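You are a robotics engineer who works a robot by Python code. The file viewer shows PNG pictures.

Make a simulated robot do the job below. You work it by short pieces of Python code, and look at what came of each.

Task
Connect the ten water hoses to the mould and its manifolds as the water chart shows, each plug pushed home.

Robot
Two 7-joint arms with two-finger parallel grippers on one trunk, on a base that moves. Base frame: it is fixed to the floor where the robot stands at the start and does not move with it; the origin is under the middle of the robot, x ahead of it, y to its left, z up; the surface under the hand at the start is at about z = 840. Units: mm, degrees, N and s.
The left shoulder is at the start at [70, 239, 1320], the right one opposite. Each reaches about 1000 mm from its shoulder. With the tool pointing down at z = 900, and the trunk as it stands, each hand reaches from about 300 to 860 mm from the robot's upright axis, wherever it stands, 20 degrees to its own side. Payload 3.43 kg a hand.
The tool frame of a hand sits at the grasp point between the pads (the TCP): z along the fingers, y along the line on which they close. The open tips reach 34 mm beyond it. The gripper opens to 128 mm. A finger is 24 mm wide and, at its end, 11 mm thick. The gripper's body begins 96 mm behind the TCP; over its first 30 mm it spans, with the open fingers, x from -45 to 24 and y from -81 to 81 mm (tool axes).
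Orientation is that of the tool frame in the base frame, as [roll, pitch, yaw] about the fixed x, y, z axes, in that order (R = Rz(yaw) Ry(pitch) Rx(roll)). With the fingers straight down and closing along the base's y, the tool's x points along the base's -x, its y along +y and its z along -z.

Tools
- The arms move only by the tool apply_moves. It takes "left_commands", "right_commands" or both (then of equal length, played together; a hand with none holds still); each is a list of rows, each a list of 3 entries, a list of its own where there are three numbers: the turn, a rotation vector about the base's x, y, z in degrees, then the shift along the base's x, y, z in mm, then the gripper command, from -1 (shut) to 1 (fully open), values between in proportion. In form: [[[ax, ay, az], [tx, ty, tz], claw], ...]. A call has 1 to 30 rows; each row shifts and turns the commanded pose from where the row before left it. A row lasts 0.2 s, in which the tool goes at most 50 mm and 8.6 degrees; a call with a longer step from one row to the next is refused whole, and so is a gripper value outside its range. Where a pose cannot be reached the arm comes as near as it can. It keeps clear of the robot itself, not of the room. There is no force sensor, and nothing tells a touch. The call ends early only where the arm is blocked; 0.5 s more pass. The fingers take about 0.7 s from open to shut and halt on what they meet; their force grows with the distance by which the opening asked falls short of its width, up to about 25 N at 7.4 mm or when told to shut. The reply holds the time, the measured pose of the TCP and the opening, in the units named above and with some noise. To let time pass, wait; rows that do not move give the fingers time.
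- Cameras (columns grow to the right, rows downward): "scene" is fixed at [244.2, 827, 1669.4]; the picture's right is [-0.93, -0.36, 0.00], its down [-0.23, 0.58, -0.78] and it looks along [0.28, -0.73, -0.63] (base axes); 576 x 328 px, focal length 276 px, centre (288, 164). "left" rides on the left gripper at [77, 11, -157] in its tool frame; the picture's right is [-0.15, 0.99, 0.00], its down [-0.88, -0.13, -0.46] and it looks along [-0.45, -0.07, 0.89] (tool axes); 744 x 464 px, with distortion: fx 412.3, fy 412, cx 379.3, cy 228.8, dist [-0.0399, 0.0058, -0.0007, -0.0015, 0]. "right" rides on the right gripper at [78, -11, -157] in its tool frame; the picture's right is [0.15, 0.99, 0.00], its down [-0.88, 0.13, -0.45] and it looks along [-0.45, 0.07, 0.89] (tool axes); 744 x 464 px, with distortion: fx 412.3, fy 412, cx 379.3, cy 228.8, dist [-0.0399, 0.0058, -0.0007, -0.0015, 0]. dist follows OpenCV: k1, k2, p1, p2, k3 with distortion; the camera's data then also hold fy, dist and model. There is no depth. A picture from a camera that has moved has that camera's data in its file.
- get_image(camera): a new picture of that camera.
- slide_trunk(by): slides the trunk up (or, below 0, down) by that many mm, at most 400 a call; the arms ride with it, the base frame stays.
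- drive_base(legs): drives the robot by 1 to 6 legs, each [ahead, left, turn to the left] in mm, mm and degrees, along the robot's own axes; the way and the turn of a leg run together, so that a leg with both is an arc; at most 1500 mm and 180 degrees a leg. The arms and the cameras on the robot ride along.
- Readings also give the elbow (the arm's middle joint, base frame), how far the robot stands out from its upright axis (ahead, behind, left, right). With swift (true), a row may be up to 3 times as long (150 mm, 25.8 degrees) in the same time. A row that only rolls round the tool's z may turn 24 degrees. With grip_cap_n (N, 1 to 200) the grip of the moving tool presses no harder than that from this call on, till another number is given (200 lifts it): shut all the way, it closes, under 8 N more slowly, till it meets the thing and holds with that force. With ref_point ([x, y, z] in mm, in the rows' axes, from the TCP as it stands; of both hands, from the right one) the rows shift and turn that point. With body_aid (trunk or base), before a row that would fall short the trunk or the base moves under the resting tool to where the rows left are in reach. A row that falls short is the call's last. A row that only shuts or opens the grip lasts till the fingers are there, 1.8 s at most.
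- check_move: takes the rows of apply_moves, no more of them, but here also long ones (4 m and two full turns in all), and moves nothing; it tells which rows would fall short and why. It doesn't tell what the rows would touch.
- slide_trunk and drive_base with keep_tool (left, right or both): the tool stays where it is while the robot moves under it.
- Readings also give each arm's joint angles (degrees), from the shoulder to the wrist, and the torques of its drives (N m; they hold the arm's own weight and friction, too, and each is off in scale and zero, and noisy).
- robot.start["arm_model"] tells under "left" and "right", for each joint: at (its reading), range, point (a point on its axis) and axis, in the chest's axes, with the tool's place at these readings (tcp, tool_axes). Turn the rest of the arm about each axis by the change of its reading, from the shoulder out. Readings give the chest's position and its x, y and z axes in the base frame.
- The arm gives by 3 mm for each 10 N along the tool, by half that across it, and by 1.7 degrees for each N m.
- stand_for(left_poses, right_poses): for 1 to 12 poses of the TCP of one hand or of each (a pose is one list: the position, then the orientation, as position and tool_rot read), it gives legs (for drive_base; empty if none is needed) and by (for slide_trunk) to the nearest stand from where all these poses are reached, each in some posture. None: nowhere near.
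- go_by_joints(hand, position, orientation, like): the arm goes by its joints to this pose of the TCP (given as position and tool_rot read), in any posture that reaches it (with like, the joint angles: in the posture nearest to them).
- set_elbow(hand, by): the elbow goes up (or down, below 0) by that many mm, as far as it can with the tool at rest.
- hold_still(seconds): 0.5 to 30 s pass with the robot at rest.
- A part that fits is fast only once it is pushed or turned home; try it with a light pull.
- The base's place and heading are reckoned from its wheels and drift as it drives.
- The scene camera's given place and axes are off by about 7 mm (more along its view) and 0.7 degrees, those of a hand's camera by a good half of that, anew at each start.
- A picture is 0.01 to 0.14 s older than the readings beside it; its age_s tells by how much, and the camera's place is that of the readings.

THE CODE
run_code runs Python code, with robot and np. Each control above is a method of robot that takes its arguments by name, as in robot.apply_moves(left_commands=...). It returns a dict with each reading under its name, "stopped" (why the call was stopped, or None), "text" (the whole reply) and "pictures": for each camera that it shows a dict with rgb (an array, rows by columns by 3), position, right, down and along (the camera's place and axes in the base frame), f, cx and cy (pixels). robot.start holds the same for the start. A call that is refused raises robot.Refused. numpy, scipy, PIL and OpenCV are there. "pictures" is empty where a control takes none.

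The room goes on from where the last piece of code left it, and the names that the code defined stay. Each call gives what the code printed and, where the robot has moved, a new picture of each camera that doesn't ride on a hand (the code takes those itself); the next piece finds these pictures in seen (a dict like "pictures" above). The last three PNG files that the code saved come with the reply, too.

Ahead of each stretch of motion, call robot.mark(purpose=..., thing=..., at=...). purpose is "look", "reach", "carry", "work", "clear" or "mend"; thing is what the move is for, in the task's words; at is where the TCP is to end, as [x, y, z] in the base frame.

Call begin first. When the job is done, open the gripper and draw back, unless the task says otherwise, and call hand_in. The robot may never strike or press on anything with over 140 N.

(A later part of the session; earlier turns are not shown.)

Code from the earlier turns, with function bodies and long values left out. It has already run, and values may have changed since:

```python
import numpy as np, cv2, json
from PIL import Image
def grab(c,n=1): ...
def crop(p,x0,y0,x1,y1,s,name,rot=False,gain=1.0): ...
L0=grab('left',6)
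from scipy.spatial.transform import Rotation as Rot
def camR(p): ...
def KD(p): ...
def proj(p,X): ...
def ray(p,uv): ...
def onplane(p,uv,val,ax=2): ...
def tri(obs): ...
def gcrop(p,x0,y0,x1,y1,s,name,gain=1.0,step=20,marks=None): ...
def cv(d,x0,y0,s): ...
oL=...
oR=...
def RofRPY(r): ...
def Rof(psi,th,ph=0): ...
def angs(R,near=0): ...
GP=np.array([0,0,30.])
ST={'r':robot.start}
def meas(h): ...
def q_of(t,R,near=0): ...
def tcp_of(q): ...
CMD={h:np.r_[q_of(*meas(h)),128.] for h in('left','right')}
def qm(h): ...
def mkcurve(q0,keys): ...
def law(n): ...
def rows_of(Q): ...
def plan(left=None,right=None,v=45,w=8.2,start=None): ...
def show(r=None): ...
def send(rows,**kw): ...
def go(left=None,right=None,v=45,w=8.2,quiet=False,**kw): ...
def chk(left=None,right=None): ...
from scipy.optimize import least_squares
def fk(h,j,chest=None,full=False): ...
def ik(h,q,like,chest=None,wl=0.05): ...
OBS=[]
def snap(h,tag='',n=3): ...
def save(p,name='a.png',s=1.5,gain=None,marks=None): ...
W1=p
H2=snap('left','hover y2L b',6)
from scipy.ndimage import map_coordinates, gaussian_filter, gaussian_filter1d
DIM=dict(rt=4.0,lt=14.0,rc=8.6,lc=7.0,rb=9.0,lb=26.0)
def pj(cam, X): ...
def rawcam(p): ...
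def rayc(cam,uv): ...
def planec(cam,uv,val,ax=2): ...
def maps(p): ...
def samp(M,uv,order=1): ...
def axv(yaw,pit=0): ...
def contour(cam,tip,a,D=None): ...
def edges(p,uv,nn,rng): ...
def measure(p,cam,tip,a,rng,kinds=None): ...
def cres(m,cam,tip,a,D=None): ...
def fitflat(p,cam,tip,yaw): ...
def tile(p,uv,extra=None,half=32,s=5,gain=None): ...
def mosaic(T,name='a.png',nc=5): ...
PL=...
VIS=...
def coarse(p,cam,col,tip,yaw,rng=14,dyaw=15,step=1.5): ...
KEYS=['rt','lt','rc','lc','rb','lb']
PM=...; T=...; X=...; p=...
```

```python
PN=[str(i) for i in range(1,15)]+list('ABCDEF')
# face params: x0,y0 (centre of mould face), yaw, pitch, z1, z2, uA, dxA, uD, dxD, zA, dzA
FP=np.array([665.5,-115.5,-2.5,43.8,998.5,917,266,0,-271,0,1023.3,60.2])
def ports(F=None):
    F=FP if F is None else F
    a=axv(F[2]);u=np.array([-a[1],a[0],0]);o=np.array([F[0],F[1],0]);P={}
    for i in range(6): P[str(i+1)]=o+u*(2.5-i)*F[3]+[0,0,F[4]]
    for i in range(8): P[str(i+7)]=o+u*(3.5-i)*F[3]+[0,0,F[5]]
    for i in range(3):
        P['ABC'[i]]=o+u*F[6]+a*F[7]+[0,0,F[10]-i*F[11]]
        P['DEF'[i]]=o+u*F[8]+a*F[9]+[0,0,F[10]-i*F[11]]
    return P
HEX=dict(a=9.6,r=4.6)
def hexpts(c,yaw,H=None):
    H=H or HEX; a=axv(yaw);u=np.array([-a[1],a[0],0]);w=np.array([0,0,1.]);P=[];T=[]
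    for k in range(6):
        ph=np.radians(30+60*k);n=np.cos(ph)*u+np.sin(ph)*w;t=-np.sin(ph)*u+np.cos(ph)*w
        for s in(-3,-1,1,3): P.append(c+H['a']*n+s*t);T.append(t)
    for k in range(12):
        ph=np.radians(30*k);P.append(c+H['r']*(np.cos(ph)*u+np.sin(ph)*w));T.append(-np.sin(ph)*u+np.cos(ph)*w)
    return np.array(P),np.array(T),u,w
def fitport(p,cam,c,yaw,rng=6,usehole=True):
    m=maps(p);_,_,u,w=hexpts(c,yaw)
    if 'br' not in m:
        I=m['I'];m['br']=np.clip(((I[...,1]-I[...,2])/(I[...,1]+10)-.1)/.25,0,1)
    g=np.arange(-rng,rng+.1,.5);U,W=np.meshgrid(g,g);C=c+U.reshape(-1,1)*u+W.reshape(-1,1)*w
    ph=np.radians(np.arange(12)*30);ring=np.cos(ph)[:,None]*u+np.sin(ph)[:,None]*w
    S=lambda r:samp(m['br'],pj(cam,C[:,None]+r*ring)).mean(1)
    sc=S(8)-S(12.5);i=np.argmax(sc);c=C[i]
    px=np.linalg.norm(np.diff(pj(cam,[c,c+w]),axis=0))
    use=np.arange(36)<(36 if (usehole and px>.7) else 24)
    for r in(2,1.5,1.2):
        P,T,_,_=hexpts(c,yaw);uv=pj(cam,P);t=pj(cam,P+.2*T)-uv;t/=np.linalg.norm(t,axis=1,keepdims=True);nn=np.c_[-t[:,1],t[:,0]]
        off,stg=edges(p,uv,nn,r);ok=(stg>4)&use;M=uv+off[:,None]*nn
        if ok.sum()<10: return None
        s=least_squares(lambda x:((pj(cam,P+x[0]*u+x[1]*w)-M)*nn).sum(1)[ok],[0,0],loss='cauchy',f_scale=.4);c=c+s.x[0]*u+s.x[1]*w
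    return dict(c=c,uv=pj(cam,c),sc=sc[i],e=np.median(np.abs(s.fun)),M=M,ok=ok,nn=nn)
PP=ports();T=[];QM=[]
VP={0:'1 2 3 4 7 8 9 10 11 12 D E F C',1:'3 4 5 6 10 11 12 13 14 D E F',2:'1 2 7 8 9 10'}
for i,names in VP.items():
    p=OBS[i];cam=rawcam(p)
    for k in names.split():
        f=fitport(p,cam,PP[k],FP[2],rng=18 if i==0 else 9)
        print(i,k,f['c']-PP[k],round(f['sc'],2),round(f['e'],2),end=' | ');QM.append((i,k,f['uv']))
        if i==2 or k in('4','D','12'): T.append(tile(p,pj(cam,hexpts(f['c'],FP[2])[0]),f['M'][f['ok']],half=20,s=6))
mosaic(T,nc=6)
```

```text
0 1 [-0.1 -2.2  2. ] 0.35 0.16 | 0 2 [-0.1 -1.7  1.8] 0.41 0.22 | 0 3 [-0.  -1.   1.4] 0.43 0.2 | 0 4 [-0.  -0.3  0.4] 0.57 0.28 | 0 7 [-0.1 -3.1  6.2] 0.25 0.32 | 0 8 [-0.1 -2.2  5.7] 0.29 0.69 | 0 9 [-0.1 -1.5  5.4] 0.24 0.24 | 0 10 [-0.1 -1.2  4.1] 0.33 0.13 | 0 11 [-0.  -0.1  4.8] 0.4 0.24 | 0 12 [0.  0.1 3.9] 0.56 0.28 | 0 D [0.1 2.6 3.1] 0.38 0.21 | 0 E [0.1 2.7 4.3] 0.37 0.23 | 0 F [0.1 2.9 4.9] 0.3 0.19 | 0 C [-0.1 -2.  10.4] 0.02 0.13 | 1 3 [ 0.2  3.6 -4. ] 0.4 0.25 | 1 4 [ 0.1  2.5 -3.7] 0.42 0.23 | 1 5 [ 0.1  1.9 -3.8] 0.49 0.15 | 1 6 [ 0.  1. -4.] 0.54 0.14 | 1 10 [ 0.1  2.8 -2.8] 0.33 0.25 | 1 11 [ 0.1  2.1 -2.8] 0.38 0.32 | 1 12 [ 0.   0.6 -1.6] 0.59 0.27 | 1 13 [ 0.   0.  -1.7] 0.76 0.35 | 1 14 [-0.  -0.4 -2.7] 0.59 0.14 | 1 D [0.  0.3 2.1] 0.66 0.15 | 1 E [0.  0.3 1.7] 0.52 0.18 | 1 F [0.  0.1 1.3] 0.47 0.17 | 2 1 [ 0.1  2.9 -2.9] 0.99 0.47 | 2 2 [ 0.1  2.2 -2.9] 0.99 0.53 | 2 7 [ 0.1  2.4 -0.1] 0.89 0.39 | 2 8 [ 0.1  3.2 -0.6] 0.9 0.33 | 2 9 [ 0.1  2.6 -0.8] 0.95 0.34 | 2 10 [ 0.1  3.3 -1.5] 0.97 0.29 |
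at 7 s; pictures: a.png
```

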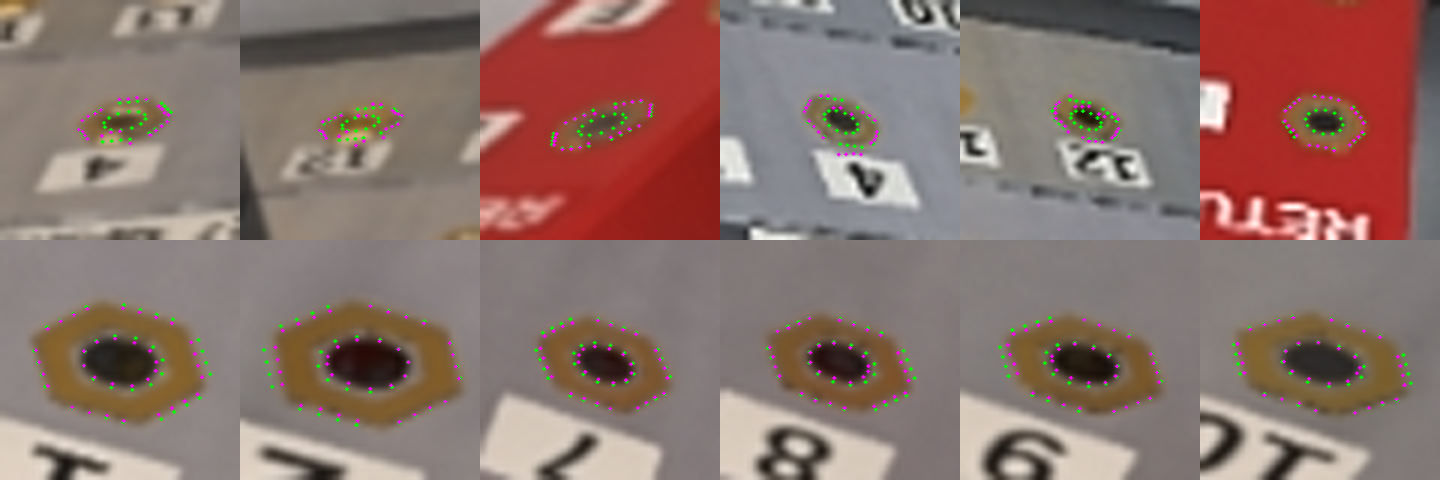

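```python
HEX.update(a=9.1,r=4.3)
MEAS=[]  # (obs index, kind, name, uv, sigma)
for k,uv in oL.items(): MEAS.append((0,'port',k,uv,.5))
for k,uv in oR.items(): MEAS.append((1,'port',k,uv,.5))
for k in VP[2].split():
    f=fitport(W1,rawcam(W1),PP[k],FP[2],rng=9);print(k,round(f['e'],2),end=' ');MEAS.append((2,'port',k,f['uv'],.25))
MEAS.append((2,'port','C',np.array([476,283])/1.5,1.0))
for (i,k,m),x in zip(PM,X):
    if i==2 and k=='r1a': continue
    cam=rawcam(OBS[i]);tip=np.r_[x[:2],847.5];a=axv(x[2])
    MEAS.append((i,'plug',k,pj(cam,[tip-10*a,tip-38*a]),.35))
FT=[(0,cv({(1,-1):(359,238),(-1,-1):(395,357),(1,1):(1127,138),(-1,1):(1128,255)},130,120,3)),
    (1,cv({(1,-1):(344,88),(-1,-1):(345,230),(1,1):(1165,208),(-1,1):(1126,333)},130,120,3))]
for i,d in FT:
    for k,uv in d.items(): MEAS.append((i,'ft',k,uv,1.5))
MEAS.append((4,'ft',(1,-1),np.array([210+683.5/6-.5,50+837.5/6-.5]),1.5)); MEAS.append((4,'ft',(1,1),np.array([642,263])/1.5,1.5))
MEAS.append((2,'ft',(1,1),np.array([654,263])/1.5,1.5))
NOM={'left':(np.array([77.2,11,-157.3]),Rot.from_matrix([[-0.1465,-0.880,-0.452],[0.9892,-0.131,-0.0657],[-0.001,-0.456,0.890]]).as_matrix()),
     'right':(np.array([78.0,-10.5,-156.8]),Rot.from_matrix([[0.1452,-0.881,-0.4503],[0.9894,0.129,0.0665],[-0.0005,-0.4552,0.8904]]).as_matrix())}
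def rv(v): return Rot.from_rotvec(np.radians(v)).as_matrix()
def toolpose(p,src):
    if src=='tcp': return p['meas']
    C,Rc=rawcam(p);t,R=NOM[p['hand']];Rt=Rc@R.T;return C-Rt@t,Rt
def BA(src='cam',sp=.7,sr=.12,verbose=True):
    ids=sorted({m[0] for m in MEAS}); names=sorted({m[2] for m in MEAS if m[1]=='plug'})
    p0={k:PL[k] for k in names}
    x0=np.r_[np.zeros(12),847.5,FP,34,12,0,np.zeros(6*len(ids)),np.ravel([p0[k] for k in names])]
    TP={i:toolpose(OBS[i],src) for i in ids}
    def unpack(x):
        HE={h:(NOM[h][0]+x[6*j:6*j+3],NOM[h][1]@rv(x[6*j+3:6*j+6])) for j,h in enumerate(('left','right'))}
        cams={}
        for n,i in enumerate(ids):
            d=x[28+6*n:34+6*n];t,R=TP[i];R=rv(d[3:])@R;t=t+d[:3];he=HE[OBS[i]['hand']];cams[i]=(t+R@he[0],R@he[1])
        o=28+6*len(ids)
        return HE,cams,{k:x[o+3*n:o+3*n+3] for n,k in enumerate(names)}
    def f(x,parts=False):
        HE,cams,pl=unpack(x);P=ports(x[13:25]);res=[]
        for i,kind,k,uv,sg in MEAS:
            if kind=='port': e=pj(cams[i],P[k])-uv
            elif kind=='plug':
                tip=np.r_[pl[k][:2],x[12]];a=axv(pl[k][2]);e=pj(cams[i],[tip-10*a,tip-38*a])-uv
            else: e=pj(HE[OBS[i]['hand']],[k[0]*x[26],k[1]*(OBS[i]['open']/2+x[27]),x[25]])-uv
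            res.append(e.ravel()/sg)
        if parts: return res
        pri=[x[0:3]/3,x[3:6]/.4,x[6:9]/3,x[9:12]/.4,[(x[25]-34)/1,(x[26]-12)/1,x[27]/1,x[20]/3,x[22]/3,(x[12]-847.5)/6],(x[28:28+6*len(ids)].reshape(-1,6)/[sp,sp,sp,sr,sr,sr]).ravel()]
        return np.concatenate(res+[np.ravel(q) for q in pri])
    s=least_squares(f,x0,loss='soft_l1',f_scale=2,x_scale='jac');x=s.x
    sd=np.sqrt(np.diag(np.linalg.pinv(s.jac.T@s.jac)))
    HE,cams,pl=unpack(x)
    if verbose:
        with np.printoptions(precision=2):
            print(src,'cost',round(s.cost,1),'n',len(s.fun),'\n HE',x[:12],'\n sd',sd[:12],'\n z',x[12:13],sd[12:13],'\n F',x[13:25],'\n sd',sd[13:25],'ft',x[25:28])
            print(np.c_[ids,x[28:28+6*len(ids)].reshape(-1,6)])
            print([(m[0],m[2],np.round(np.abs(e).max()*m[4],1)) for m,e in zip(MEAS,f(x,True)) if np.abs(e).max()>2.5])
    return dict(HE=HE,cams=cams,pl=pl,z=x[12],F=x[13:25],x=x)
B1=BA('cam');B2=BA('tcp')
print(B1['pl']['y2b'],B2['pl']['y2b'])
```

```text
1 0.13 2 0.2 7 0.13 8 0.16 9 0.21 10 0.16 cam cost 24.2 n 274 
 HE [ 5.47  1.27 -2.32  0.19  0.09 -0.3  -5.74 -1.27  6.28  0.31  0.09  0.1 ] 
 sd [0.75 0.56 1.12 0.13 0.13 0.14 0.89 0.65 1.5  0.19 0.14 0.16] 
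 z [846.57] [1.5] 
 F [ 663.07 -116.6    -2.49   44.    993.02  912.87  269.54   -0.26 -270.34    0.22 1022.68   59.71] 
 sd [0.94 0.76 0.17 0.09 1.38 1.54 0.79 0.83 0.62 0.74 1.61 0.57] ft [33.62 11.33  0.68]
[[ 0.    0.11 -0.04  0.59 -0.   -0.03 -0.08]
 [ 1.    0.02  0.3   0.04  0.03  0.04 -0.02]
 [ 2.    0.07 -0.44 -0.46 -0.07  0.    0.05]
 [ 4.   -0.21  0.16 -0.13  0.02  0.    0.04]]
[]
tcp cost 24.6 n 274 
 HE [ 5.28  1.14 -2.62  0.29  0.12 -0.37 -5.64 -1.4   6.05  0.31  0.11  0.05] 
 sd [0.75 0.56 1.13 0.13 0.13 0.14 0.89 0.65 1.5  0.19 0.14 0.16] 
 z [845.24] [1.5] 
 F [ 663.69 -116.76   -2.41   44.13  992.01  911.57  270.22   -0.27 -271.07    0.19 1021.82   59.9 ] 
 sd [0.93 0.77 0.17 0.09 1.38 1.54 0.79 0.83 0.61 0.74 1.62 0.57] ft [33.72 11.37  0.76]
[[ 0.   -0.29  0.38 -0.07  0.01  0.09 -0.04]
 [ 1.    0.02  0.08  0.07  0.03  0.04 -0.01]
 [ 2.    0.25 -0.6   0.1   0.01 -0.06  0.08]
 [ 4.    0.03  0.1  -0.07  0.01 -0.04 -0.01]]
[]
[512.8 320.6  87.2] [512.3 321.3  87.4]
at 7 s; pictures: none, as the robot has not moved
```

```python
CAL=B2; FP=CAL['F'].copy(); ZT=CAL['z']; PP=ports()
def camof(p):
    t,R=p['meas'];he=CAL['HE'][p['hand']];return (t+R@he[0],R@he[1])
TH=20; SG=36
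def err(h): return qm(h)-CMD[h][:6]
def aim(h,q,op=None):
    return list(np.array(q,float)-err(h))+[op]
tip=np.r_[CAL['pl']['y2b'][:2],ZT];yaw=CAL['pl']['y2b'][2]
g=tip-SG*axv(yaw)+[0,0,1.2]
a=aim('left',np.r_[g,yaw,TH,0],36)
go(left=[(a[0],a[1]-5,a[2]+22,a[3],a[4],a[5],36),a],v=25)
p=snap('left','y2L at plug');cam=camof(p)
t2,y2,m,e=fitflat(p,cam,tip,yaw);print(t2,y2,e,'target',g)
gcrop(p,280,120,480,300,5,'a.png',marks=pj(cam,contour(cam,t2,axv(y2))[0]))
```

```text
t 8.4 stopped None
  left G [511.8 287.7 848.2  87.6  20.   -0.3] err [-1.6  2.4  2.   0.2  0.   0.1] open 36.1 j [80, 39, -113, 112, -115, 86, -12] elb [413, 486, 1248]
  right G [ 349.4 -388.3 1320.8   -0.    -0.1    0.1] err [-0.4  0.3  0.1 -0.  -0.1 -0. ] open 127.9 j [-3, 116, 36, 126, -50, 98, -132] elb [110, -619, 1520]
[512.3 323.6 845.2] 87.85196215801733 0.3460655283789843 target [510.7 285.4 846.4]
at 8 s; pictures: scene, a.png
```

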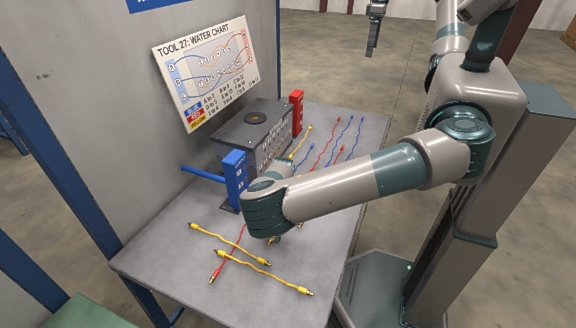

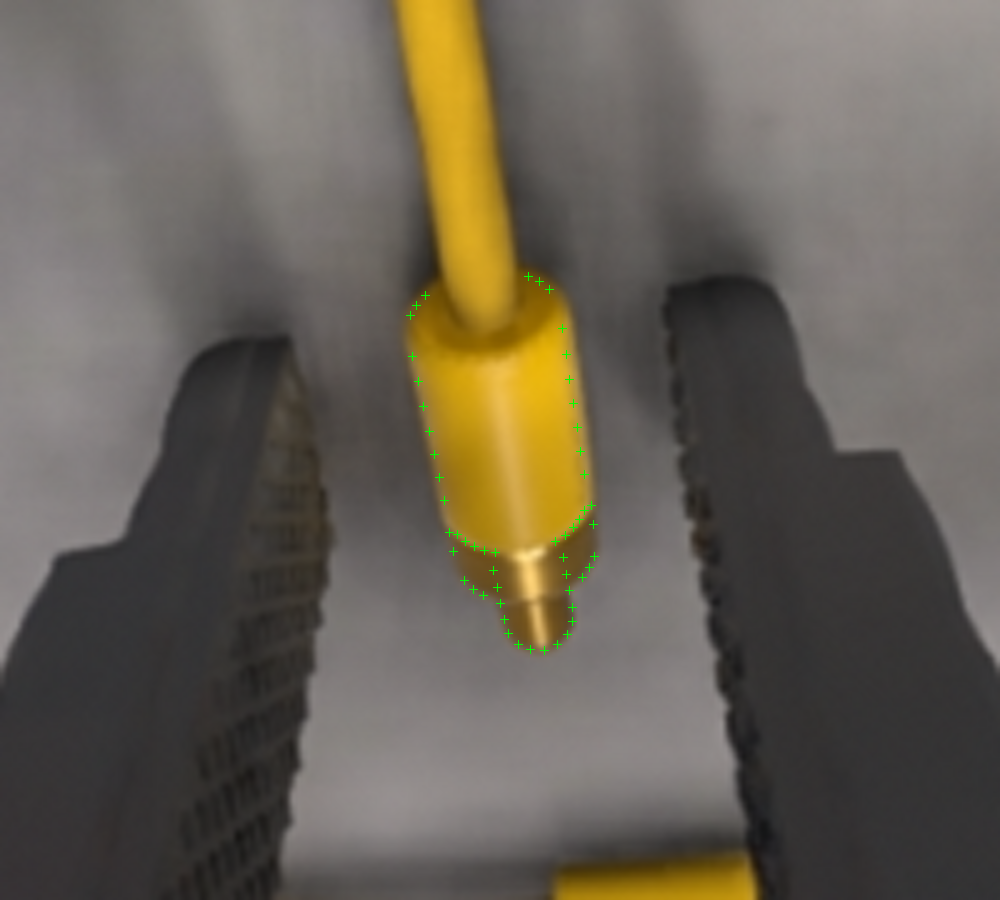

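```python
def fit4(p,cam,tip,yaw,zs=5,pit=0,rngs=(3,2,1.5,1.5)):
    x=np.r_[tip,yaw];z0=tip[2]
    for rng in rngs:
        m=measure(p,cam,x[:3],axv(x[3],pit),rng)
        s=least_squares(lambda x:np.r_[cres(m,cam,x[:3],axv(x[3],pit)),.3*(x[2]-z0)/zs],x,loss='cauchy',f_scale=.5);x=s.x
    return x[:3],x[3],m,np.median(np.abs(s.fun))
t3,y3,m3,e=fit4(p,cam,t2,y2,zs=50);print(t3,y3,e)
for z in(845,847,849):
    a_=fitflat(p,cam,planec(cam,pj(cam,t2),z)[0],y2)[0];c4=camof(H2);b_=fitflat(H2,c4,planec(c4,pj(c4,tip),z)[0],y2)[0];print(z,a_,b_)
print(ST['r']['left_joint torques'],ST['r']['chest position'])
Rt=p['meas'][1];t=p['meas'][0]
print(np.round(Rt.T@(p['position']-t),2).tolist())
a=axv(y3);MEAS.append((len(OBS)-1,'plug','y2b',pj(cam,[t3-10*a,t3-38*a]),.25))
B1=BA('cam');B2=BA('tcp')
```

```text
[512.2 321.3 847.3] 87.38282013362085 0.2914321162562854
845 [512.4 323.8 845. ] [512.3 321.7 845. ]
847 [512.2 321.6 847. ] [512.1 319.9 847. ]
849 [512.  319.6 849. ] [512. 318. 849.]
[17.38, 2.89, 10.14, -0.31, -0.23, 0.34, -0.06] [4.1, 0.7, 1319.8]
[79.21, 11.26, -156.06]
cam cost 24.6 n 284 
 HE [ 5.29  1.21 -2.17  0.21  0.09 -0.3  -5.82 -1.25  6.4   0.32  0.09  0.09] 
 sd [0.72 0.54 1.09 0.13 0.12 0.13 0.88 0.65 1.49 0.19 0.14 0.15] 
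 z [846.25] [1.37] 
 F [ 663.09 -116.66   -2.47   44.01  992.74  912.56  269.54   -0.25 -270.37    0.24 1022.39   59.73] 
 sd [0.89 0.75 0.17 0.09 1.32 1.47 0.77 0.83 0.6  0.74 1.56 0.57] ft [33.6  11.32  0.63]
[[ 0.    0.12 -0.04  0.52 -0.01 -0.03 -0.07]
 [ 1.    0.01  0.25  0.03  0.03  0.04 -0.02]
 [ 2.   -0.02 -0.56 -0.58 -0.07  0.01  0.05]
 [ 4.   -0.32 -0.03 -0.29  0.01  0.01  0.05]
 [ 5.    0.2   0.37  0.33  0.   -0.   -0.  ]]
[]
tcp cost 26.0 n 284 
 HE [ 5.5   1.24 -2.95  0.28  0.11 -0.37 -5.53 -1.44  5.84  0.3   0.13  0.05] 
 sd [0.73 0.55 1.1  0.13 0.12 0.13 0.89 0.65 1.49 0.19 0.14 0.15] 
 z [846.17] [1.39] 
 F [ 663.4  -116.67   -2.41   44.1   992.68  912.31  270.04   -0.3  -270.91    0.15 1022.52   59.84] 
 sd [0.89 0.76 0.17 0.09 1.33 1.49 0.77 0.83 0.6  0.74 1.57 0.57] ft [33.75 11.39  0.85]
[[ 0.   -0.3   0.39 -0.02  0.02  0.1  -0.04]
 [ 1.    0.04  0.2   0.08  0.03  0.04 -0.01]
 [ 2.    0.35 -0.46  0.32  0.02 -0.07  0.08]
 [ 4.   -0.05  0.37  0.29  0.03 -0.05 -0.01]
 [ 5.   -0.04 -0.53 -0.73 -0.03  0.   -0.  ]]
[]
at 8 s; pictures: none, as the robot has not moved
```

```python
print(p['meas'][0],p['position'])
r=robot.hold_still(seconds=0.5); ST['r']=r
for h in('left','right'):
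    pp=robot.get_image(camera=h)['pictures'][h]; t,Rt=meas(h)
    print(r['time'],r[h+'_position'],r[h+'_tool_rot'],r['chest position'],pp['position'],np.round(Rt.T@(pp['position']-t),2).tolist(),np.round(Rt.T@camR(pp),4).tolist())
show(); print(r['left_joint torques'])
p2=grab('left',3);print(cv2.phaseCorrelate(p['rgb'][0:150,:,2].astype(np.float32),p2['rgb'][0:150,:,2].astype(np.float32)))
```

```text
[511.2 277.5 876.4] [494.  150.3 995.9]
8.9 [511.1, 277.5, 876.4] [-179.7, 20.0, -92.3] [4.3, 0.7, 1319.8] [493.9 150.3 995.9] [79.21, 11.26, -156.06] [[-0.1459, -0.8793, -0.4534], [0.9893, -0.129, -0.0683], [0.0016, -0.4585, 0.8887]]
8.9 [349.8, -388.4, 1350.7] [179.9, -0.1, 180.0] [4.3, 0.7, 1319.8] [ 272.  -398.5 1507.4] [78.07, -9.83, -156.58] [[0.1452, -0.8807, -0.451], [0.9894, 0.1287, 0.0672], [-0.0012, -0.4559, 0.89]]
t 8.9 stopped None
  left G [511.7 287.7 848.2  87.6  20.   -0.3] err [-1.7  2.4  2.   0.2  0.   0.1] open 36.0 j [80, 39, -113, 112, -115, 86, -12] elb [413, 486, 1248]
  right G [ 349.7 -388.3 1320.7   -0.    -0.1    0.1] err [-0.1  0.3  0.  -0.  -0.1 -0. ] open 127.9 j [-3, 116, 36, 126, -50, 98, -132] elb [110, -619, 1520]
[16.16, 3.39, 8.99, 0.78, 0.15, 0.23, 0.01]
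((-0.2601435514789614, -0.027602440429632225), 1.0028119447157118)
at 9 s; pictures: scene
```

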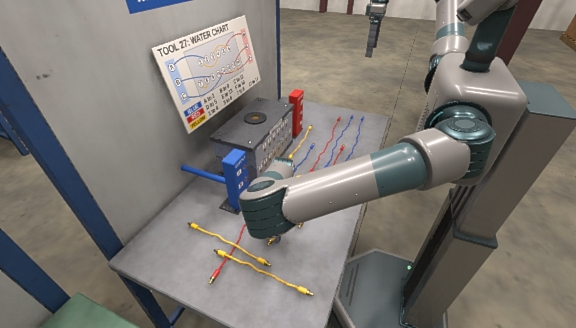

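```python
CAL=B1; i5=len(OBS)-1; T=[]
def addplugs(i,names,cam,sig=.3,rng=4.5):
    p=OBS[i];T=[]
    for k in names:
        x=CAL['pl'].get(k,PL[k]);tip=np.r_[x[:2],CAL['z']];uv=pj(cam,[tip,tip-48*axv(x[2])])
        if uv.min()<4 or uv[:,0].max()>740 or uv[:,1].max()>340 or ((tip-cam[0])@cam[1])[2]<50: continue
        tip,yaw,sc=coarse(p,cam,k[0],tip,x[2],rng=rng,dyaw=5)
        if sc<1.6: print(k,'skip',round(sc,2));continue
        tip,yaw,m,e=fit4(p,cam,tip,yaw,zs=3);a=axv(yaw)
        MEAS[:]=[q for q in MEAS if not(q[0]==i and q[1]=='plug' and q[2]==k)]
        MEAS.append((i,'plug',k,pj(cam,[tip-10*a,tip-38*a]),sig));print(k,tip,round(yaw,1),round(sc,2),round(e,2))
        T.append(tile(p,pj(cam,contour(cam,tip,a)[0]),None,half=48,s=2.5))
    return T
T=addplugs(i5,['b1b','y3a','y3b','y4a','y4b','r3b','r1b','y2b'],B1['cams'][i5])
T+=addplugs(4,['b1b','y3b','y4a','y2b'],B1['cams'][4])
mosaic(T,nc=6)
B1=BA('cam',sp=1.5,sr=.15);B2=BA('tcp',sp=1.5,sr=.15)
```

```text
b1b [572.8 252.5 847.7] 87.5 1.98 0.15
y3a skip 0.88
y4a [315.7 424.5 847.3] 177.6 2.0 0.14
y2b [512.7 320.6 846.2] 87.3 1.94 0.31
b1b [573.1 252.1 848.3] 87.5 1.95 0.13
y3b [844.2 344.6 838.9] -10.2 1.96 0.18
y4a [313.7 427.  846.5] 178.5 1.97 0.17
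y2b [512.7 320.4 846.6] 87.1 1.98 0.13
cam cost 27.1 n 292 
 HE [ 5.55  1.36 -2.21  0.16  0.07 -0.34 -5.67 -1.22  6.26  0.3   0.07  0.07] 
 sd [0.84 0.6  1.42 0.14 0.14 0.15 0.97 0.73 1.62 0.21 0.17 0.17] 
 z [846.86] [1.7] 
 F [ 662.93 -116.68   -2.46   43.98  993.16  913.14  269.3    -0.3  -270.25    0.15 1022.96   59.67] 
 sd [1.21 1.05 0.19 0.11 1.65 1.79 0.84 0.83 0.74 0.75 1.82 0.58] ft [33.65 11.34  0.68]
[[ 0.    0.03 -0.01  0.52 -0.   -0.01 -0.11]
 [ 1.    0.07  0.5   0.22  0.04  0.06 -0.03]
 [ 2.   -0.16 -0.69 -0.64 -0.06 -0.02  0.05]
 [ 4.   -0.27  0.15 -0.79  0.   -0.05  0.06]
 [ 5.    0.32  0.03  0.72  0.01  0.02  0.03]]
[]
tcp cost 28.2 n 292 
 HE [ 5.65  1.39 -2.78  0.21  0.08 -0.41 -5.46 -1.32  5.89  0.28  0.09  0.04] 
 sd [0.84 0.6  1.43 0.14 0.14 0.15 0.97 0.73 1.63 0.21 0.17 0.17] 
 z [847.08] [1.71] 
 F [ 663.14 -116.68   -2.4    44.03  993.45  913.33  269.56   -0.35 -270.56    0.07 1023.36   59.71] 
 sd [1.22 1.06 0.19 0.11 1.65 1.79 0.84 0.84 0.75 0.75 1.83 0.57] ft [33.69 11.39  0.82]
[[ 0.   -0.67  0.55 -0.1   0.02  0.1  -0.07]
 [ 1.    0.14  0.75  0.35  0.04  0.06 -0.02]
 [ 2.    0.26 -0.81  0.47  0.01 -0.08  0.09]
 [ 4.    0.06  0.2   0.03 -0.01 -0.11  0.01]
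 [ 5.    0.2  -0.71 -0.74  0.02  0.02  0.02]]
[]
at 9 s; pictures: a.png
```

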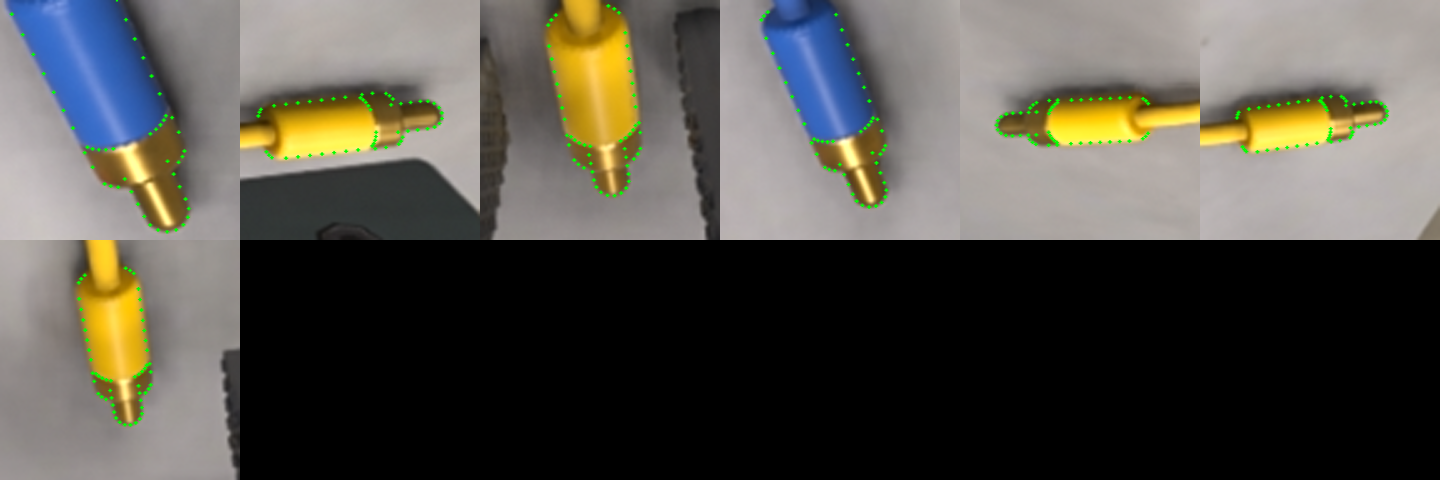

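```python
def toolpose(p,src='mix'):
    if src=='tcp': return p['meas']
    C,Rc=rawcam(p);t,R=NOM[p['hand']];Rt=Rc@R.T;tt=C-Rt@t
    if src=='cam': return tt,Rt
    return (tt+p['meas'][0])/2,Rot.from_matrix([Rt,p['meas'][1]]).mean().as_matrix()
CAL=BA('mix',sp=.8,sr=.12); FP=CAL['F'].copy(); ZT=CAL['z']; PP=ports()
def camof(p):
    t,R=toolpose(p);he=CAL['HE'][p['hand']];return (t+R@he[0],R@he[1])
def grip(ops,d=None):
    """ops: {hand: opening}; d: optional small shift made while the fingers start"""
    rows={}
    for h,o in ops.items():
        c=float(np.clip(o/64-1,-1,1)); rows[h]=[]
        if d is not None:
            s=np.array(d.get(h,[0,0,0]),float); rows[h].append([[0,0,0],s.tolist(),float(CMD[h][6]/64-1)]); CMD[h][:3]+=s
        rows[h].append([[0,0,0],[0,0,0],c]); CMD[h][6]=o
    r=send(rows); show(); return r
grip({'left':0},{'left':[0,-1,1.2]})
p=snap('left','y2L gripped');cam=camof(p)
t2,y2,m,e=fit4(p,cam,np.r_[CAL['pl']['y2b'][:2],ZT],87.3,zs=1);print(t2,y2,e)
t,R=toolpose(p);print('tip in tool',R.T@(t2-t))
gcrop(p,300,130,460,280,5,'a.png',marks=pj(cam,contour(cam,t2,axv(y2))[0]))
```

```text
mix cost 28.0 n 292 
 HE [ 5.66  1.33 -2.68  0.19  0.08 -0.39 -5.52 -1.37  6.    0.28  0.11  0.06] 
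 sd [0.72 0.53 1.13 0.13 0.12 0.13 0.89 0.65 1.5  0.19 0.14 0.15] 
 z [847.06] [1.35] 
 F [ 663.1  -116.69   -2.42   44.02  993.39  913.29  269.49   -0.29 -270.45    0.15 1023.17   59.69] 
 sd [0.92 0.79 0.17 0.09 1.33 1.46 0.75 0.83 0.6  0.74 1.56 0.57] ft [33.68 11.38  0.79]
[[ 0.   -0.16  0.18  0.19  0.01  0.04 -0.08]
 [ 1.    0.07  0.3   0.1   0.03  0.04 -0.01]
 [ 2.    0.11 -0.57 -0.04 -0.03 -0.05  0.05]
 [ 4.   -0.17  0.29 -0.28 -0.01 -0.06  0.03]
 [ 5.    0.16 -0.22  0.04  0.02  0.03  0.02]]
[]
t 9.5 stopped None
  left G [510.9 287.2 848.3  87.6  20.3  -0.3] err [-2.5  2.9  0.9  0.2  0.3  0.1] open 15.1 j [80, 39, -113, 112, -115, 86, -12] elb [412, 488, 1247]
  right G [ 349.9 -388.3 1320.7   -0.    -0.1    0.1] err [ 0.1  0.3  0.  -0.  -0.1 -0. ] open 127.9 j [-3, 116, 36, 126, -50, 98, -132] elb [107, -616, 1522]
[512.5 320.6 847.9] 87.67370640697007 0.3160054504155193
tip in tool [-31.7  -0.2  41.9]
at 10 s; pictures: scene, a.png
```

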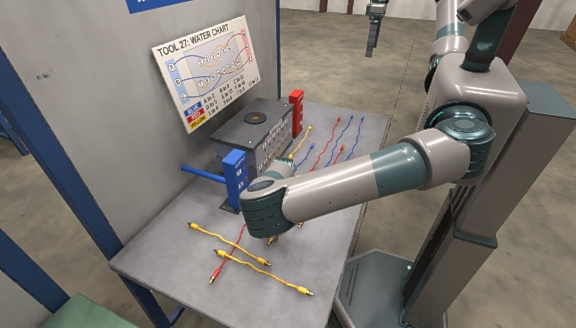

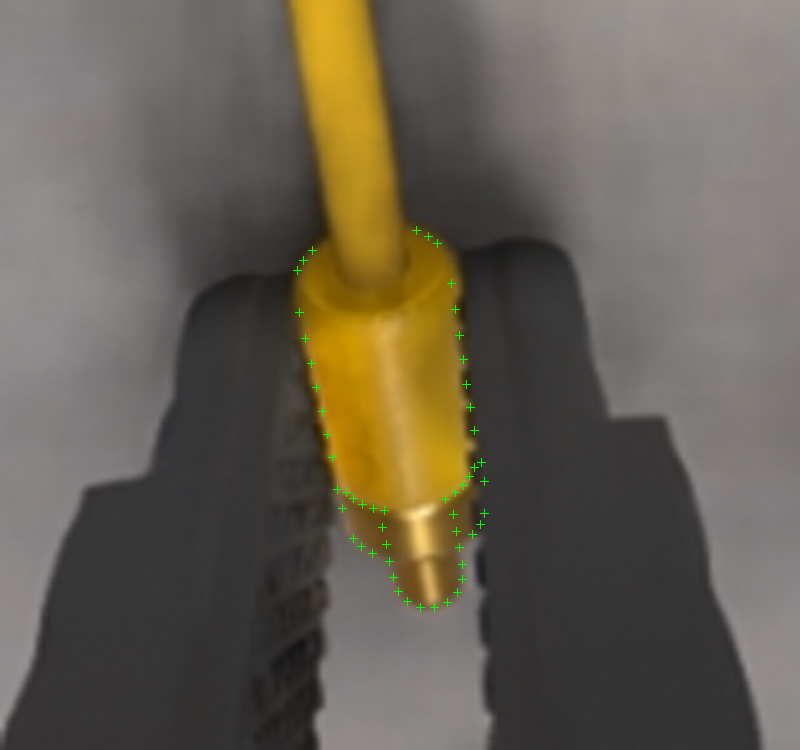

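```python
HOLD={'left':dict(tip=R.T@(t2-t),a=R.T@axv(y2))}
G0=p
def qtip(h,tip,psi,th):
    R=Rof(psi,th); return np.r_[np.array(tip)-R@(HOLD[h]['tip']-GP),psi,th,0]
PSI=FP[2];AX=axv(PSI);UX=np.array([-AX[1],AX[0],0])
q=qtip('left',PP['7']-25*AX,PSI,20.3);print(q)
robot.mark(purpose='carry',thing='yellow hose plug to port 7',at=tcp_of(q)[0].tolist())
go(left=[(514,275,880,84),(560,130,925,35),tuple(q)])
p=snap('left','pre 7');save(p)
S=grab('scene',2);crop(S,170,110,370,280,5,'b.png')
```

```text
[610.8  39.9 913.4  -2.4  20.3   0. ]
t 13.1 stopped None
  left G [608.1  42.2 912.4  -2.4  20.5  -0.4] err [-2.7  2.3 -1.  -0.   0.2 -0.4] open 15.1 j [90, 19, -116, 108, -121, 66, -82] elb [482, 356, 1305]
  right G [ 349.6 -388.6 1320.7   -0.    -0.1    0.1] err [-0.2  0.   0.  -0.  -0.1 -0. ] open 127.9 j [-3, 116, 36, 126, -50, 98, -132] elb [107, -616, 1522]
at 13 s; pictures: scene, a.png, b.png
```

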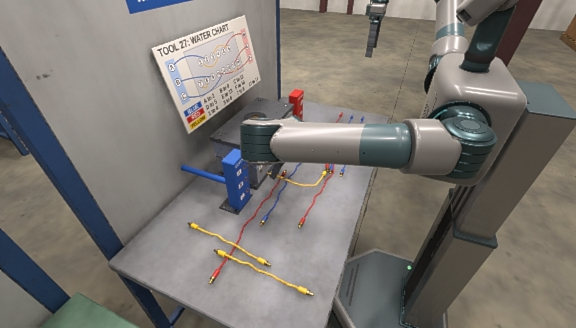

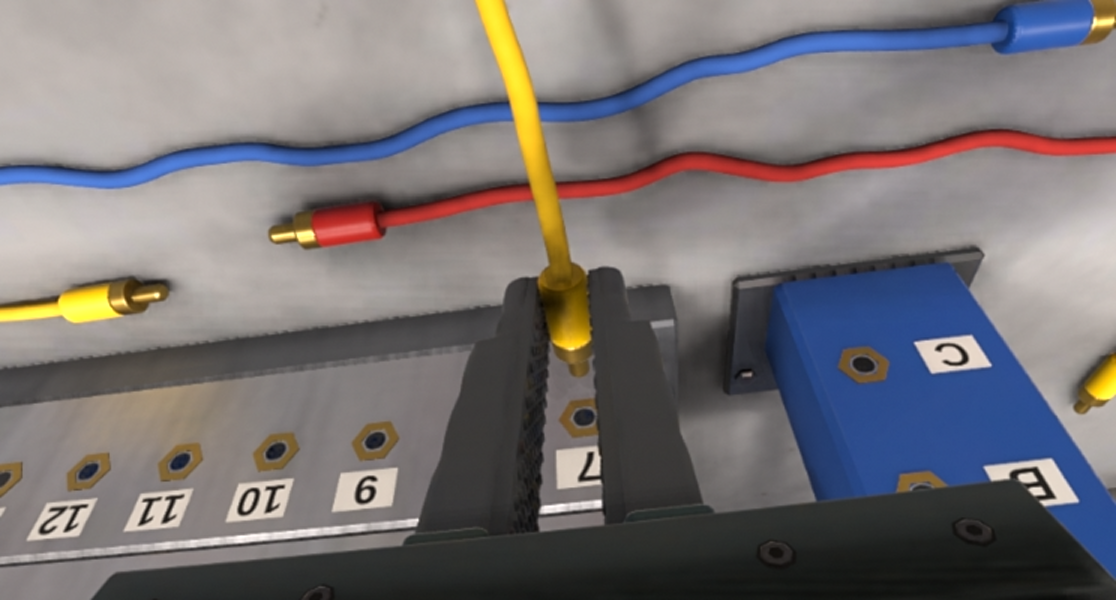

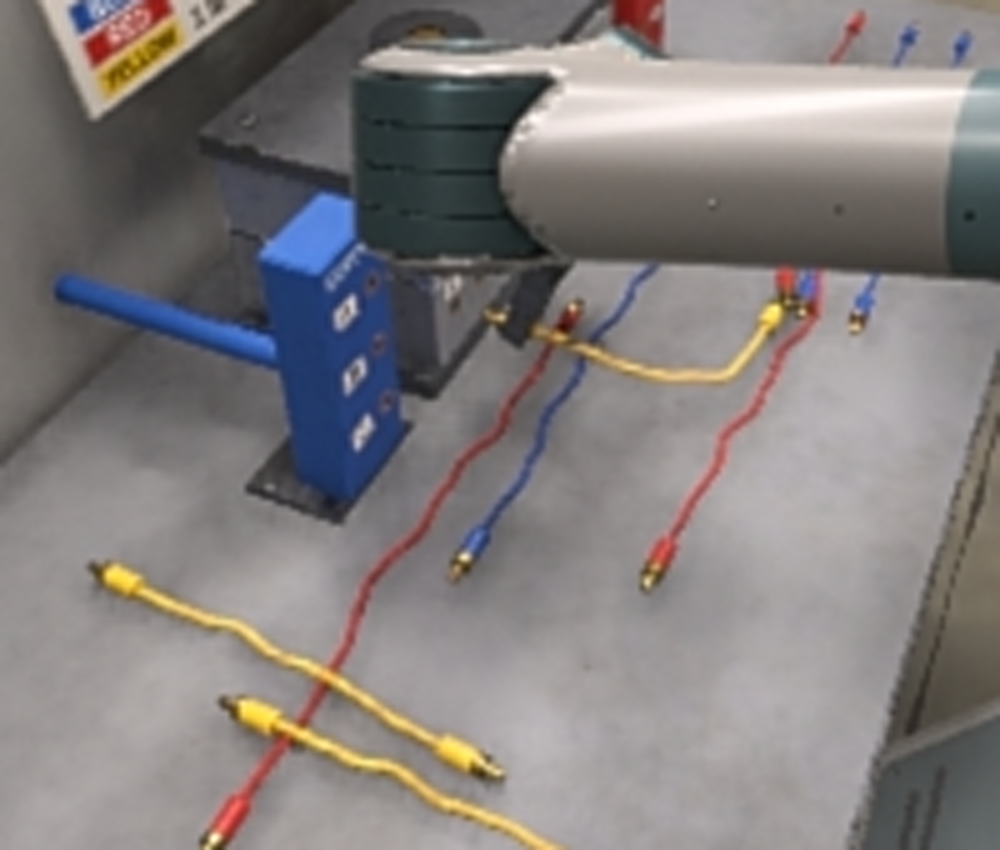

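```python
def occluded(p,uv,r=9):
    I=maps(p)['I'];ph=np.radians(np.arange(12)*30);q=uv+r*np.c_[np.cos(ph),np.sin(ph)]
    return False
def seeports(p,cam,rng=4,minsc=.72):
    out={}
    for k,c in PP.items():
        Y=(c-cam[0])@cam[1]
        if Y[2]<80: continue
        uv=pj(cam,c)
        if not(14<uv[0]<730 and 14<uv[1]<385) or abs(Y[0]/Y[2])>1 or abs(Y[1]/Y[2])>.6: continue
        f=fitport(p,cam,c,PSI,rng=rng)
        if f and f['sc']>minsc and f['e']<.4 and f['ok'].sum()>=22: out[k]=f
    return out
def pnp(cam,F,sp=1.5,sr=.2,piv=None):
    piv=cam[0] if piv is None else piv
    def mk(x): R=rv(x[3:]); return (piv+x[:3]+R@(cam[0]-piv),R@cam[1])
    def f(x):
        c=mk(x);return np.r_[np.ravel([(pj(c,PP[k])-F[k]['uv'])/.25 for k in F]),x[:3]/sp,x[3:]/sr]
    s=least_squares(f,np.zeros(6),loss='soft_l1',f_scale=2);return mk(s.x),s.x,np.abs(s.fun[:-6]).max()*.25 if len(F) else 0
def inhand(p,h,show_=None,sz=.7):
    """refit the held plug in the tool frame: slide along its axis, shift across, pitch"""
    cam=CAL['HE'][h];t0=HOLD[h]['tip'];a0=HOLD[h]['a'];y=np.array([0,1.,0]);up=np.cross(y,a0);up/=np.linalg.norm(up)
    def mk(x):
        R=rv(y*x[3]+up*x[4]);a=R@a0;return t0-SG*a0+x[0]*a0+x[1]*y+x[2]*up+SG*a,a
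    x=np.zeros(5)
    for rng in(3.5,2.5,1.5,1.5):
        m=measure(p,cam,*mk(x),rng)
        s=least_squares(lambda x:np.r_[cres(m,cam,*mk(x)),.3*x[0]/1.5,.3*x[1]/1,.3*x[2]/sz*3,.3*x[3]/1.,.3*x[4]/1],x,loss='cauchy',f_scale=.4);x=s.x
    return mk(x),x,m
cam=camof(p);F=seeports(p,cam)
for k in F: print(k,F[k]['c']-PP[k],round(F[k]['sc'],2),round(F[k]['e'],2))
(tp,a),x,m=inhand(p,'left');print('inhand',x,tp)
(tp0,a0),x0,m0=inhand(G0,'left');print('at grip',x0,tp0)
iP=len(OBS)-1
for k in F: MEAS.append((iP,'port',k,F[k]['uv'],.25))
f7=fitport(p,cam,PP['7'],PSI,rng=3);print('7',f7['c']-PP['7'],f7['e'])
T=addplugs(iP,['r1a','y1b'],cam)
he=CAL['HE']['left']
gcrop(p,340,160,430,310,7,'a.png',marks=np.r_[pj(he,contour(he,tp,a)[0]),pj(cam,hexpts(f7['c'],PSI)[0])],gain=1.2)
CAL=BA('mix',sp=.8,sr=.12)
```

```text
7 [ 0.   0.2 -0.9] 0.75 0.14
9 [ 0.   0.3 -0.9] 0.99 0.16
10 [ 0.   0.2 -1. ] 1.0 0.12
11 [ 0.   0.3 -0.9] 0.98 0.19
12 [ 0.   0.3 -0.8] 0.98 0.22
C [ 0.   0.7 -1.5] 0.91 0.14
inhand [ 0.  -0.  -0.1  0.3 -0.4] [-31.7   0.   42. ]
at grip [-0.   0.  -0.1  0.2  0. ] [-31.7  -0.2  41.9]
7 [ 0.   0.2 -0.9] 0.13825116505115453
r1a [601.5 -82.2 847.1] -92.3 2.0 0.13
y1b [ 619.4 -143.1  848.1] 89.6 1.96 0.23
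mix cost 32.2 n 318 
 HE [ 5.54  1.17 -2.53  0.2   0.12 -0.4  -5.59 -1.36  6.51  0.24  0.12  0.02] 
 sd [0.62 0.47 1.   0.11 0.11 0.11 0.82 0.65 1.38 0.17 0.14 0.14] 
 z [846.39] [1.16] 
 F [ 663.22 -116.49   -2.38   44.    993.31  913.21  269.91    0.   -270.37    0.44 1022.65   59.81] 
 sd [0.79 0.64 0.15 0.08 1.09 1.16 0.6  0.76 0.57 0.61 1.36 0.46] ft [33.66 11.36  0.69]
[[ 0.   -0.19  0.08 -0.02  0.04  0.01 -0.06]
 [ 1.    0.11  0.4  -0.02  0.03  0.03 -0.01]
 [ 2.    0.03 -0.6  -0.01 -0.02 -0.05  0.05]
 [ 4.   -0.13  0.31 -0.48 -0.02 -0.06  0.03]
 [ 5.    0.17 -0.17 -0.25  0.01  0.03  0.02]
 [ 7.    0.02 -0.05  0.88 -0.02  0.02 -0.02]]
[]
at 13 s; pictures: a.png
```

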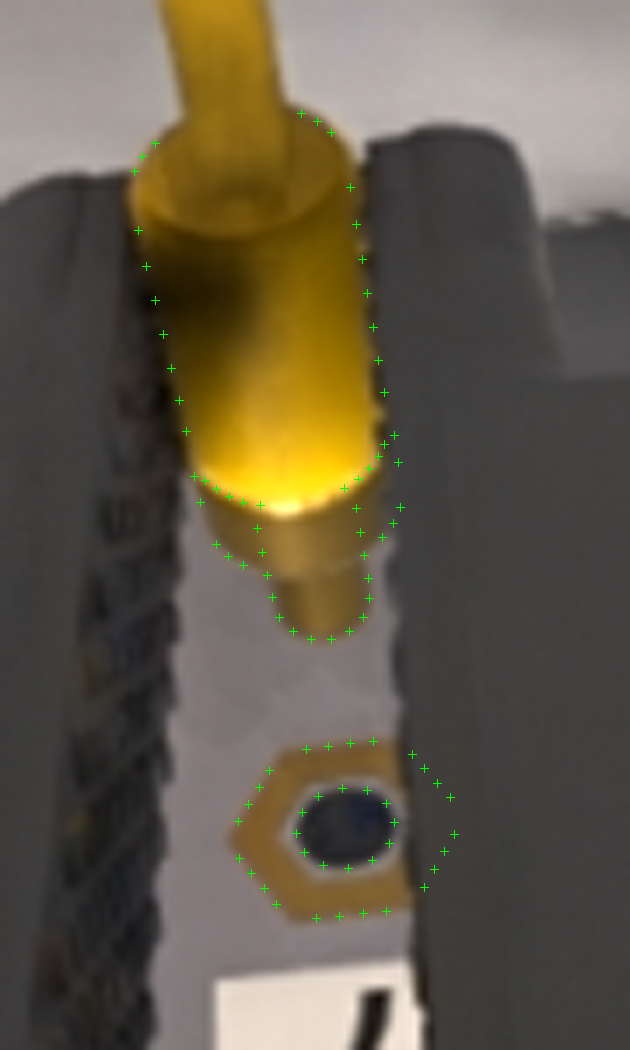

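```python
FP=CAL['F'].copy(); ZT=CAL['z']; PP=ports(); PSI=FP[2];AX=axv(PSI);UX=np.array([-AX[1],AX[0],0]);FA=np.stack([AX,UX,[0,0,1]])
def tool_from_cam(h,cam):
    he=CAL['HE'][h];R=cam[1]@he[1].T;return cam[0]-R@he[0],R
c5=CAL['cams'][5];t5,R5=tool_from_cam('left',c5);tp5=R5.T@(np.r_[CAL['pl']['y2b'][:2],ZT]-t5);print('tip in tool from bench plane',tp5)
he=CAL['HE']['left'];d=tp-he[0];d/=np.linalg.norm(d);sl=(tp5-tp)@d;print(sl)
HOLD['left']=dict(tip=tp+d*sl*.7,a=a)
def where(h,port,tag='',p=None,rng=3):
    p=p or snap(h,tag);cam=camof(p);F=seeports(p,cam,rng=rng)
    cam2,x,e=pnp(cam,F,piv=PP[port]);t,R=tool_from_cam(h,cam2)
    tip=t+R@HOLD[h]['tip'];a=R@HOLD[h]['a'];d=FA@(tip-PP[port]);aa=FA@a
    ang=np.degrees([np.arctan2(aa[1],aa[0]),np.arcsin(aa[2])])
    with np.printoptions(precision=2): print(h,port,'tip-port(ax,left,up)',d,'yaw,pitch',ang,'ports',list(F),'pnp',x,round(e,2))
    p['F']=F;p['cam']=cam2
    return p,d,ang
def closeup(p,h,port=None,s=5):
    he=CAL['HE'][h];mk=pj(he,contour(he,HOLD[h]['tip'],HOLD[h]['a'])[0]);c=np.round(mk.mean(0)).astype(int)
    if port: mk=np.r_[mk,pj(p.get('cam',camof(p)),hexpts(PP[port],PSI)[0][::2])]
    return gcrop(p,c[0]-40,c[1]-45,c[0]+40,c[1]+65,s,None,marks=mk[::2],gain=1.3 if h=='left' else 2.0)
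p,d,ang=where('left','7',p=p)
def nudge(h,dface,dang=(0,0)):
    """commanded pose after shifting the tip by dface (face axes) and turning about the tip"""
    q=CMD[h].copy();t,R=tcp_of(q);tip=t+R@HOLD[h]['tip']+FA.T@np.array(dface,float)
    q[3]+=dang[0];q[4]+=dang[1];q[:3]=tip-Rof(*q[3:6])@(HOLD[h]['tip']-GP);return tuple(q)
go(left=[nudge('left',[-4-d[0],-d[1],-d[2]],-ang)],v=10)
p,d,ang=where('left','7','near 7')
mosaic([closeup(p,'left','7',7)])
```

```text
tip in tool from bench plane [-31.2   0.9  42.3]
-0.0557188368768742
left 7 tip-port(ax,left,up) [-27.05   1.71  -0.79] yaw,pitch [ 0.35 -0.1 ] ports ['7', '9', '10', '11', '12', 'C'] pnp [ 0.03 -0.09  0.86 -0.01  0.   -0.02] 0.09
t 14.2 stopped None
  left G [631.   38.6 914.5  -3.   20.4  -0.3] err [-2.7  1.2  0.3 -0.2  0.  -0.3] open 15.1 j [90, 19, -115, 104, -119, 65, -87] elb [490, 350, 1310]
  right G [ 349.7 -388.6 1320.7   -0.    -0.1    0.1] err [-0.1  0.   0.  -0.  -0.1 -0. ] open 127.9 j [-3, 116, 36, 126, -50, 98, -132] elb [107, -616, 1522]
left 7 tip-port(ax,left,up) [-4.5  -1.37  0.16] yaw,pitch [-0.17 -0.22] ports ['9', '10', '11', '12', 'B', 'C'] pnp [ 0.07 -0.39 -0.71 -0.04 -0.01 -0.01] 0.17
at 14 s; pictures: scene, a.png
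```

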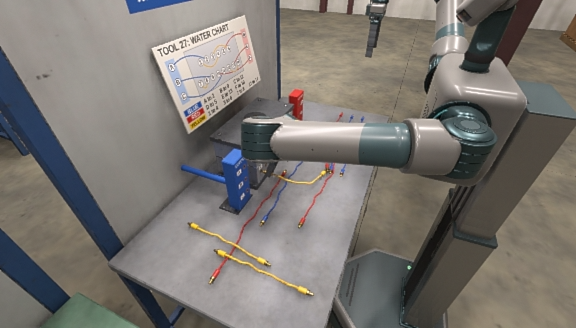

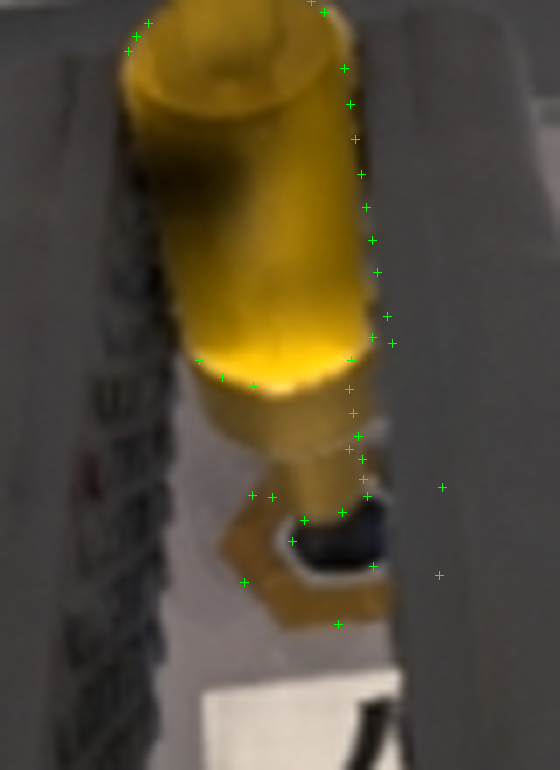

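```python
def push(h,steps,**kw):
    """steps: list of shifts in face axes, one row each"""
    rows=[]
    for s in steps:
        w=FA.T@np.array(s,float);rows.append([[0,0,0],w.tolist(),float(CMD[h][6]/64-1)]);CMD[h][:3]+=w
    r=send({h:rows},**kw)
    print('t',r['time'],h,'err(face)',FA@err(h)[:3],err(h)[3:],'open',r[h+'_opening'],'tq',r[h+'_joint torques']);return r
robot.mark(purpose='work',thing='push yellow plug home in port 7',at=tcp_of(qtip('left',PP['7']+15*AX,PSI,20.3))[0].tolist())
push('left',[(2,1.0,-.1),(3,0,0),(4,0,0),(3.5,0,0)])
p,d,ang=where('left','7','half 7')
mosaic([closeup(p,'left','7',7)])
```

```text
t 15.3 left err(face) [-4.2  0.8  0. ] [-0.2 -0.5 -0.2] open 15.1 tq [22.51, 2.17, 12.65, -3.58, -1.04, 0.11, 0.08]
left 7 tip-port(ax,left,up) [ 5.55 -0.07  0.09] yaw,pitch [-0.2  -0.58] ports ['9', '10', '11', '12', 'B', 'C'] pnp [-0.73 -0.41 -0.2  -0.1  -0.05 -0.06] 0.22
at 15 s; pictures: scene, a.png
```

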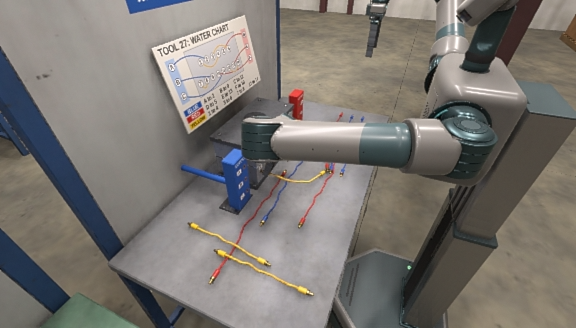

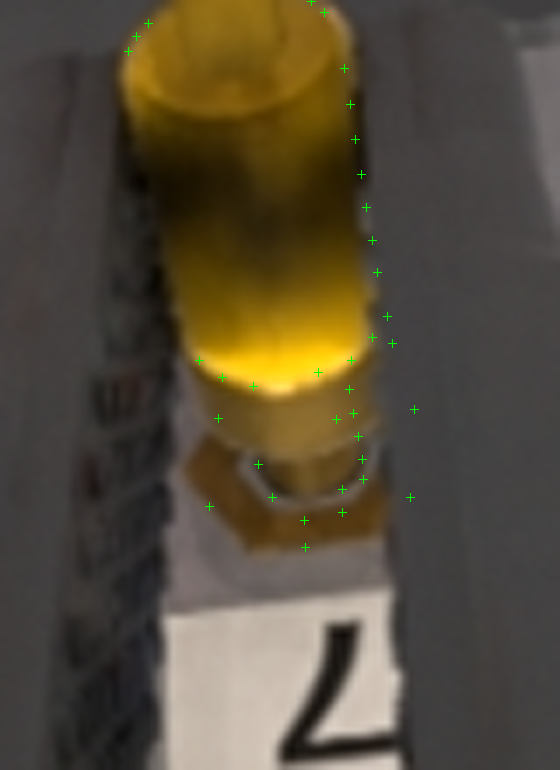

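```python
push('left',[(3,0,0),(3,0,0),(3,0,0),(2,0,0)])
p,d,ang=where('left','7','in 7')
(tp,a),x,m=inhand(p,'left');print('slip',x)
mosaic([closeup(p,'left','7',7)])
```

```text
t 16.5 left err(face) [-6.5  2.   1.5] [-0.2 -0.7 -0.2] open 15.1 tq [23.07, 2.83, 13.46, -4.9, -1.83, 0.04, 0.11]
left 7 tip-port(ax,left,up) [14.39 -0.05  0.  ] yaw,pitch [-0.15 -0.86] ports ['9', '10', '11', '12', 'B', 'C'] pnp [-0.79 -0.13 -1.08 -0.06 -0.01 -0.02] 0.21
slip [ 0.   0.  -0.1 -0.7 -0.3]
at 16 s; pictures: scene, a.png
```

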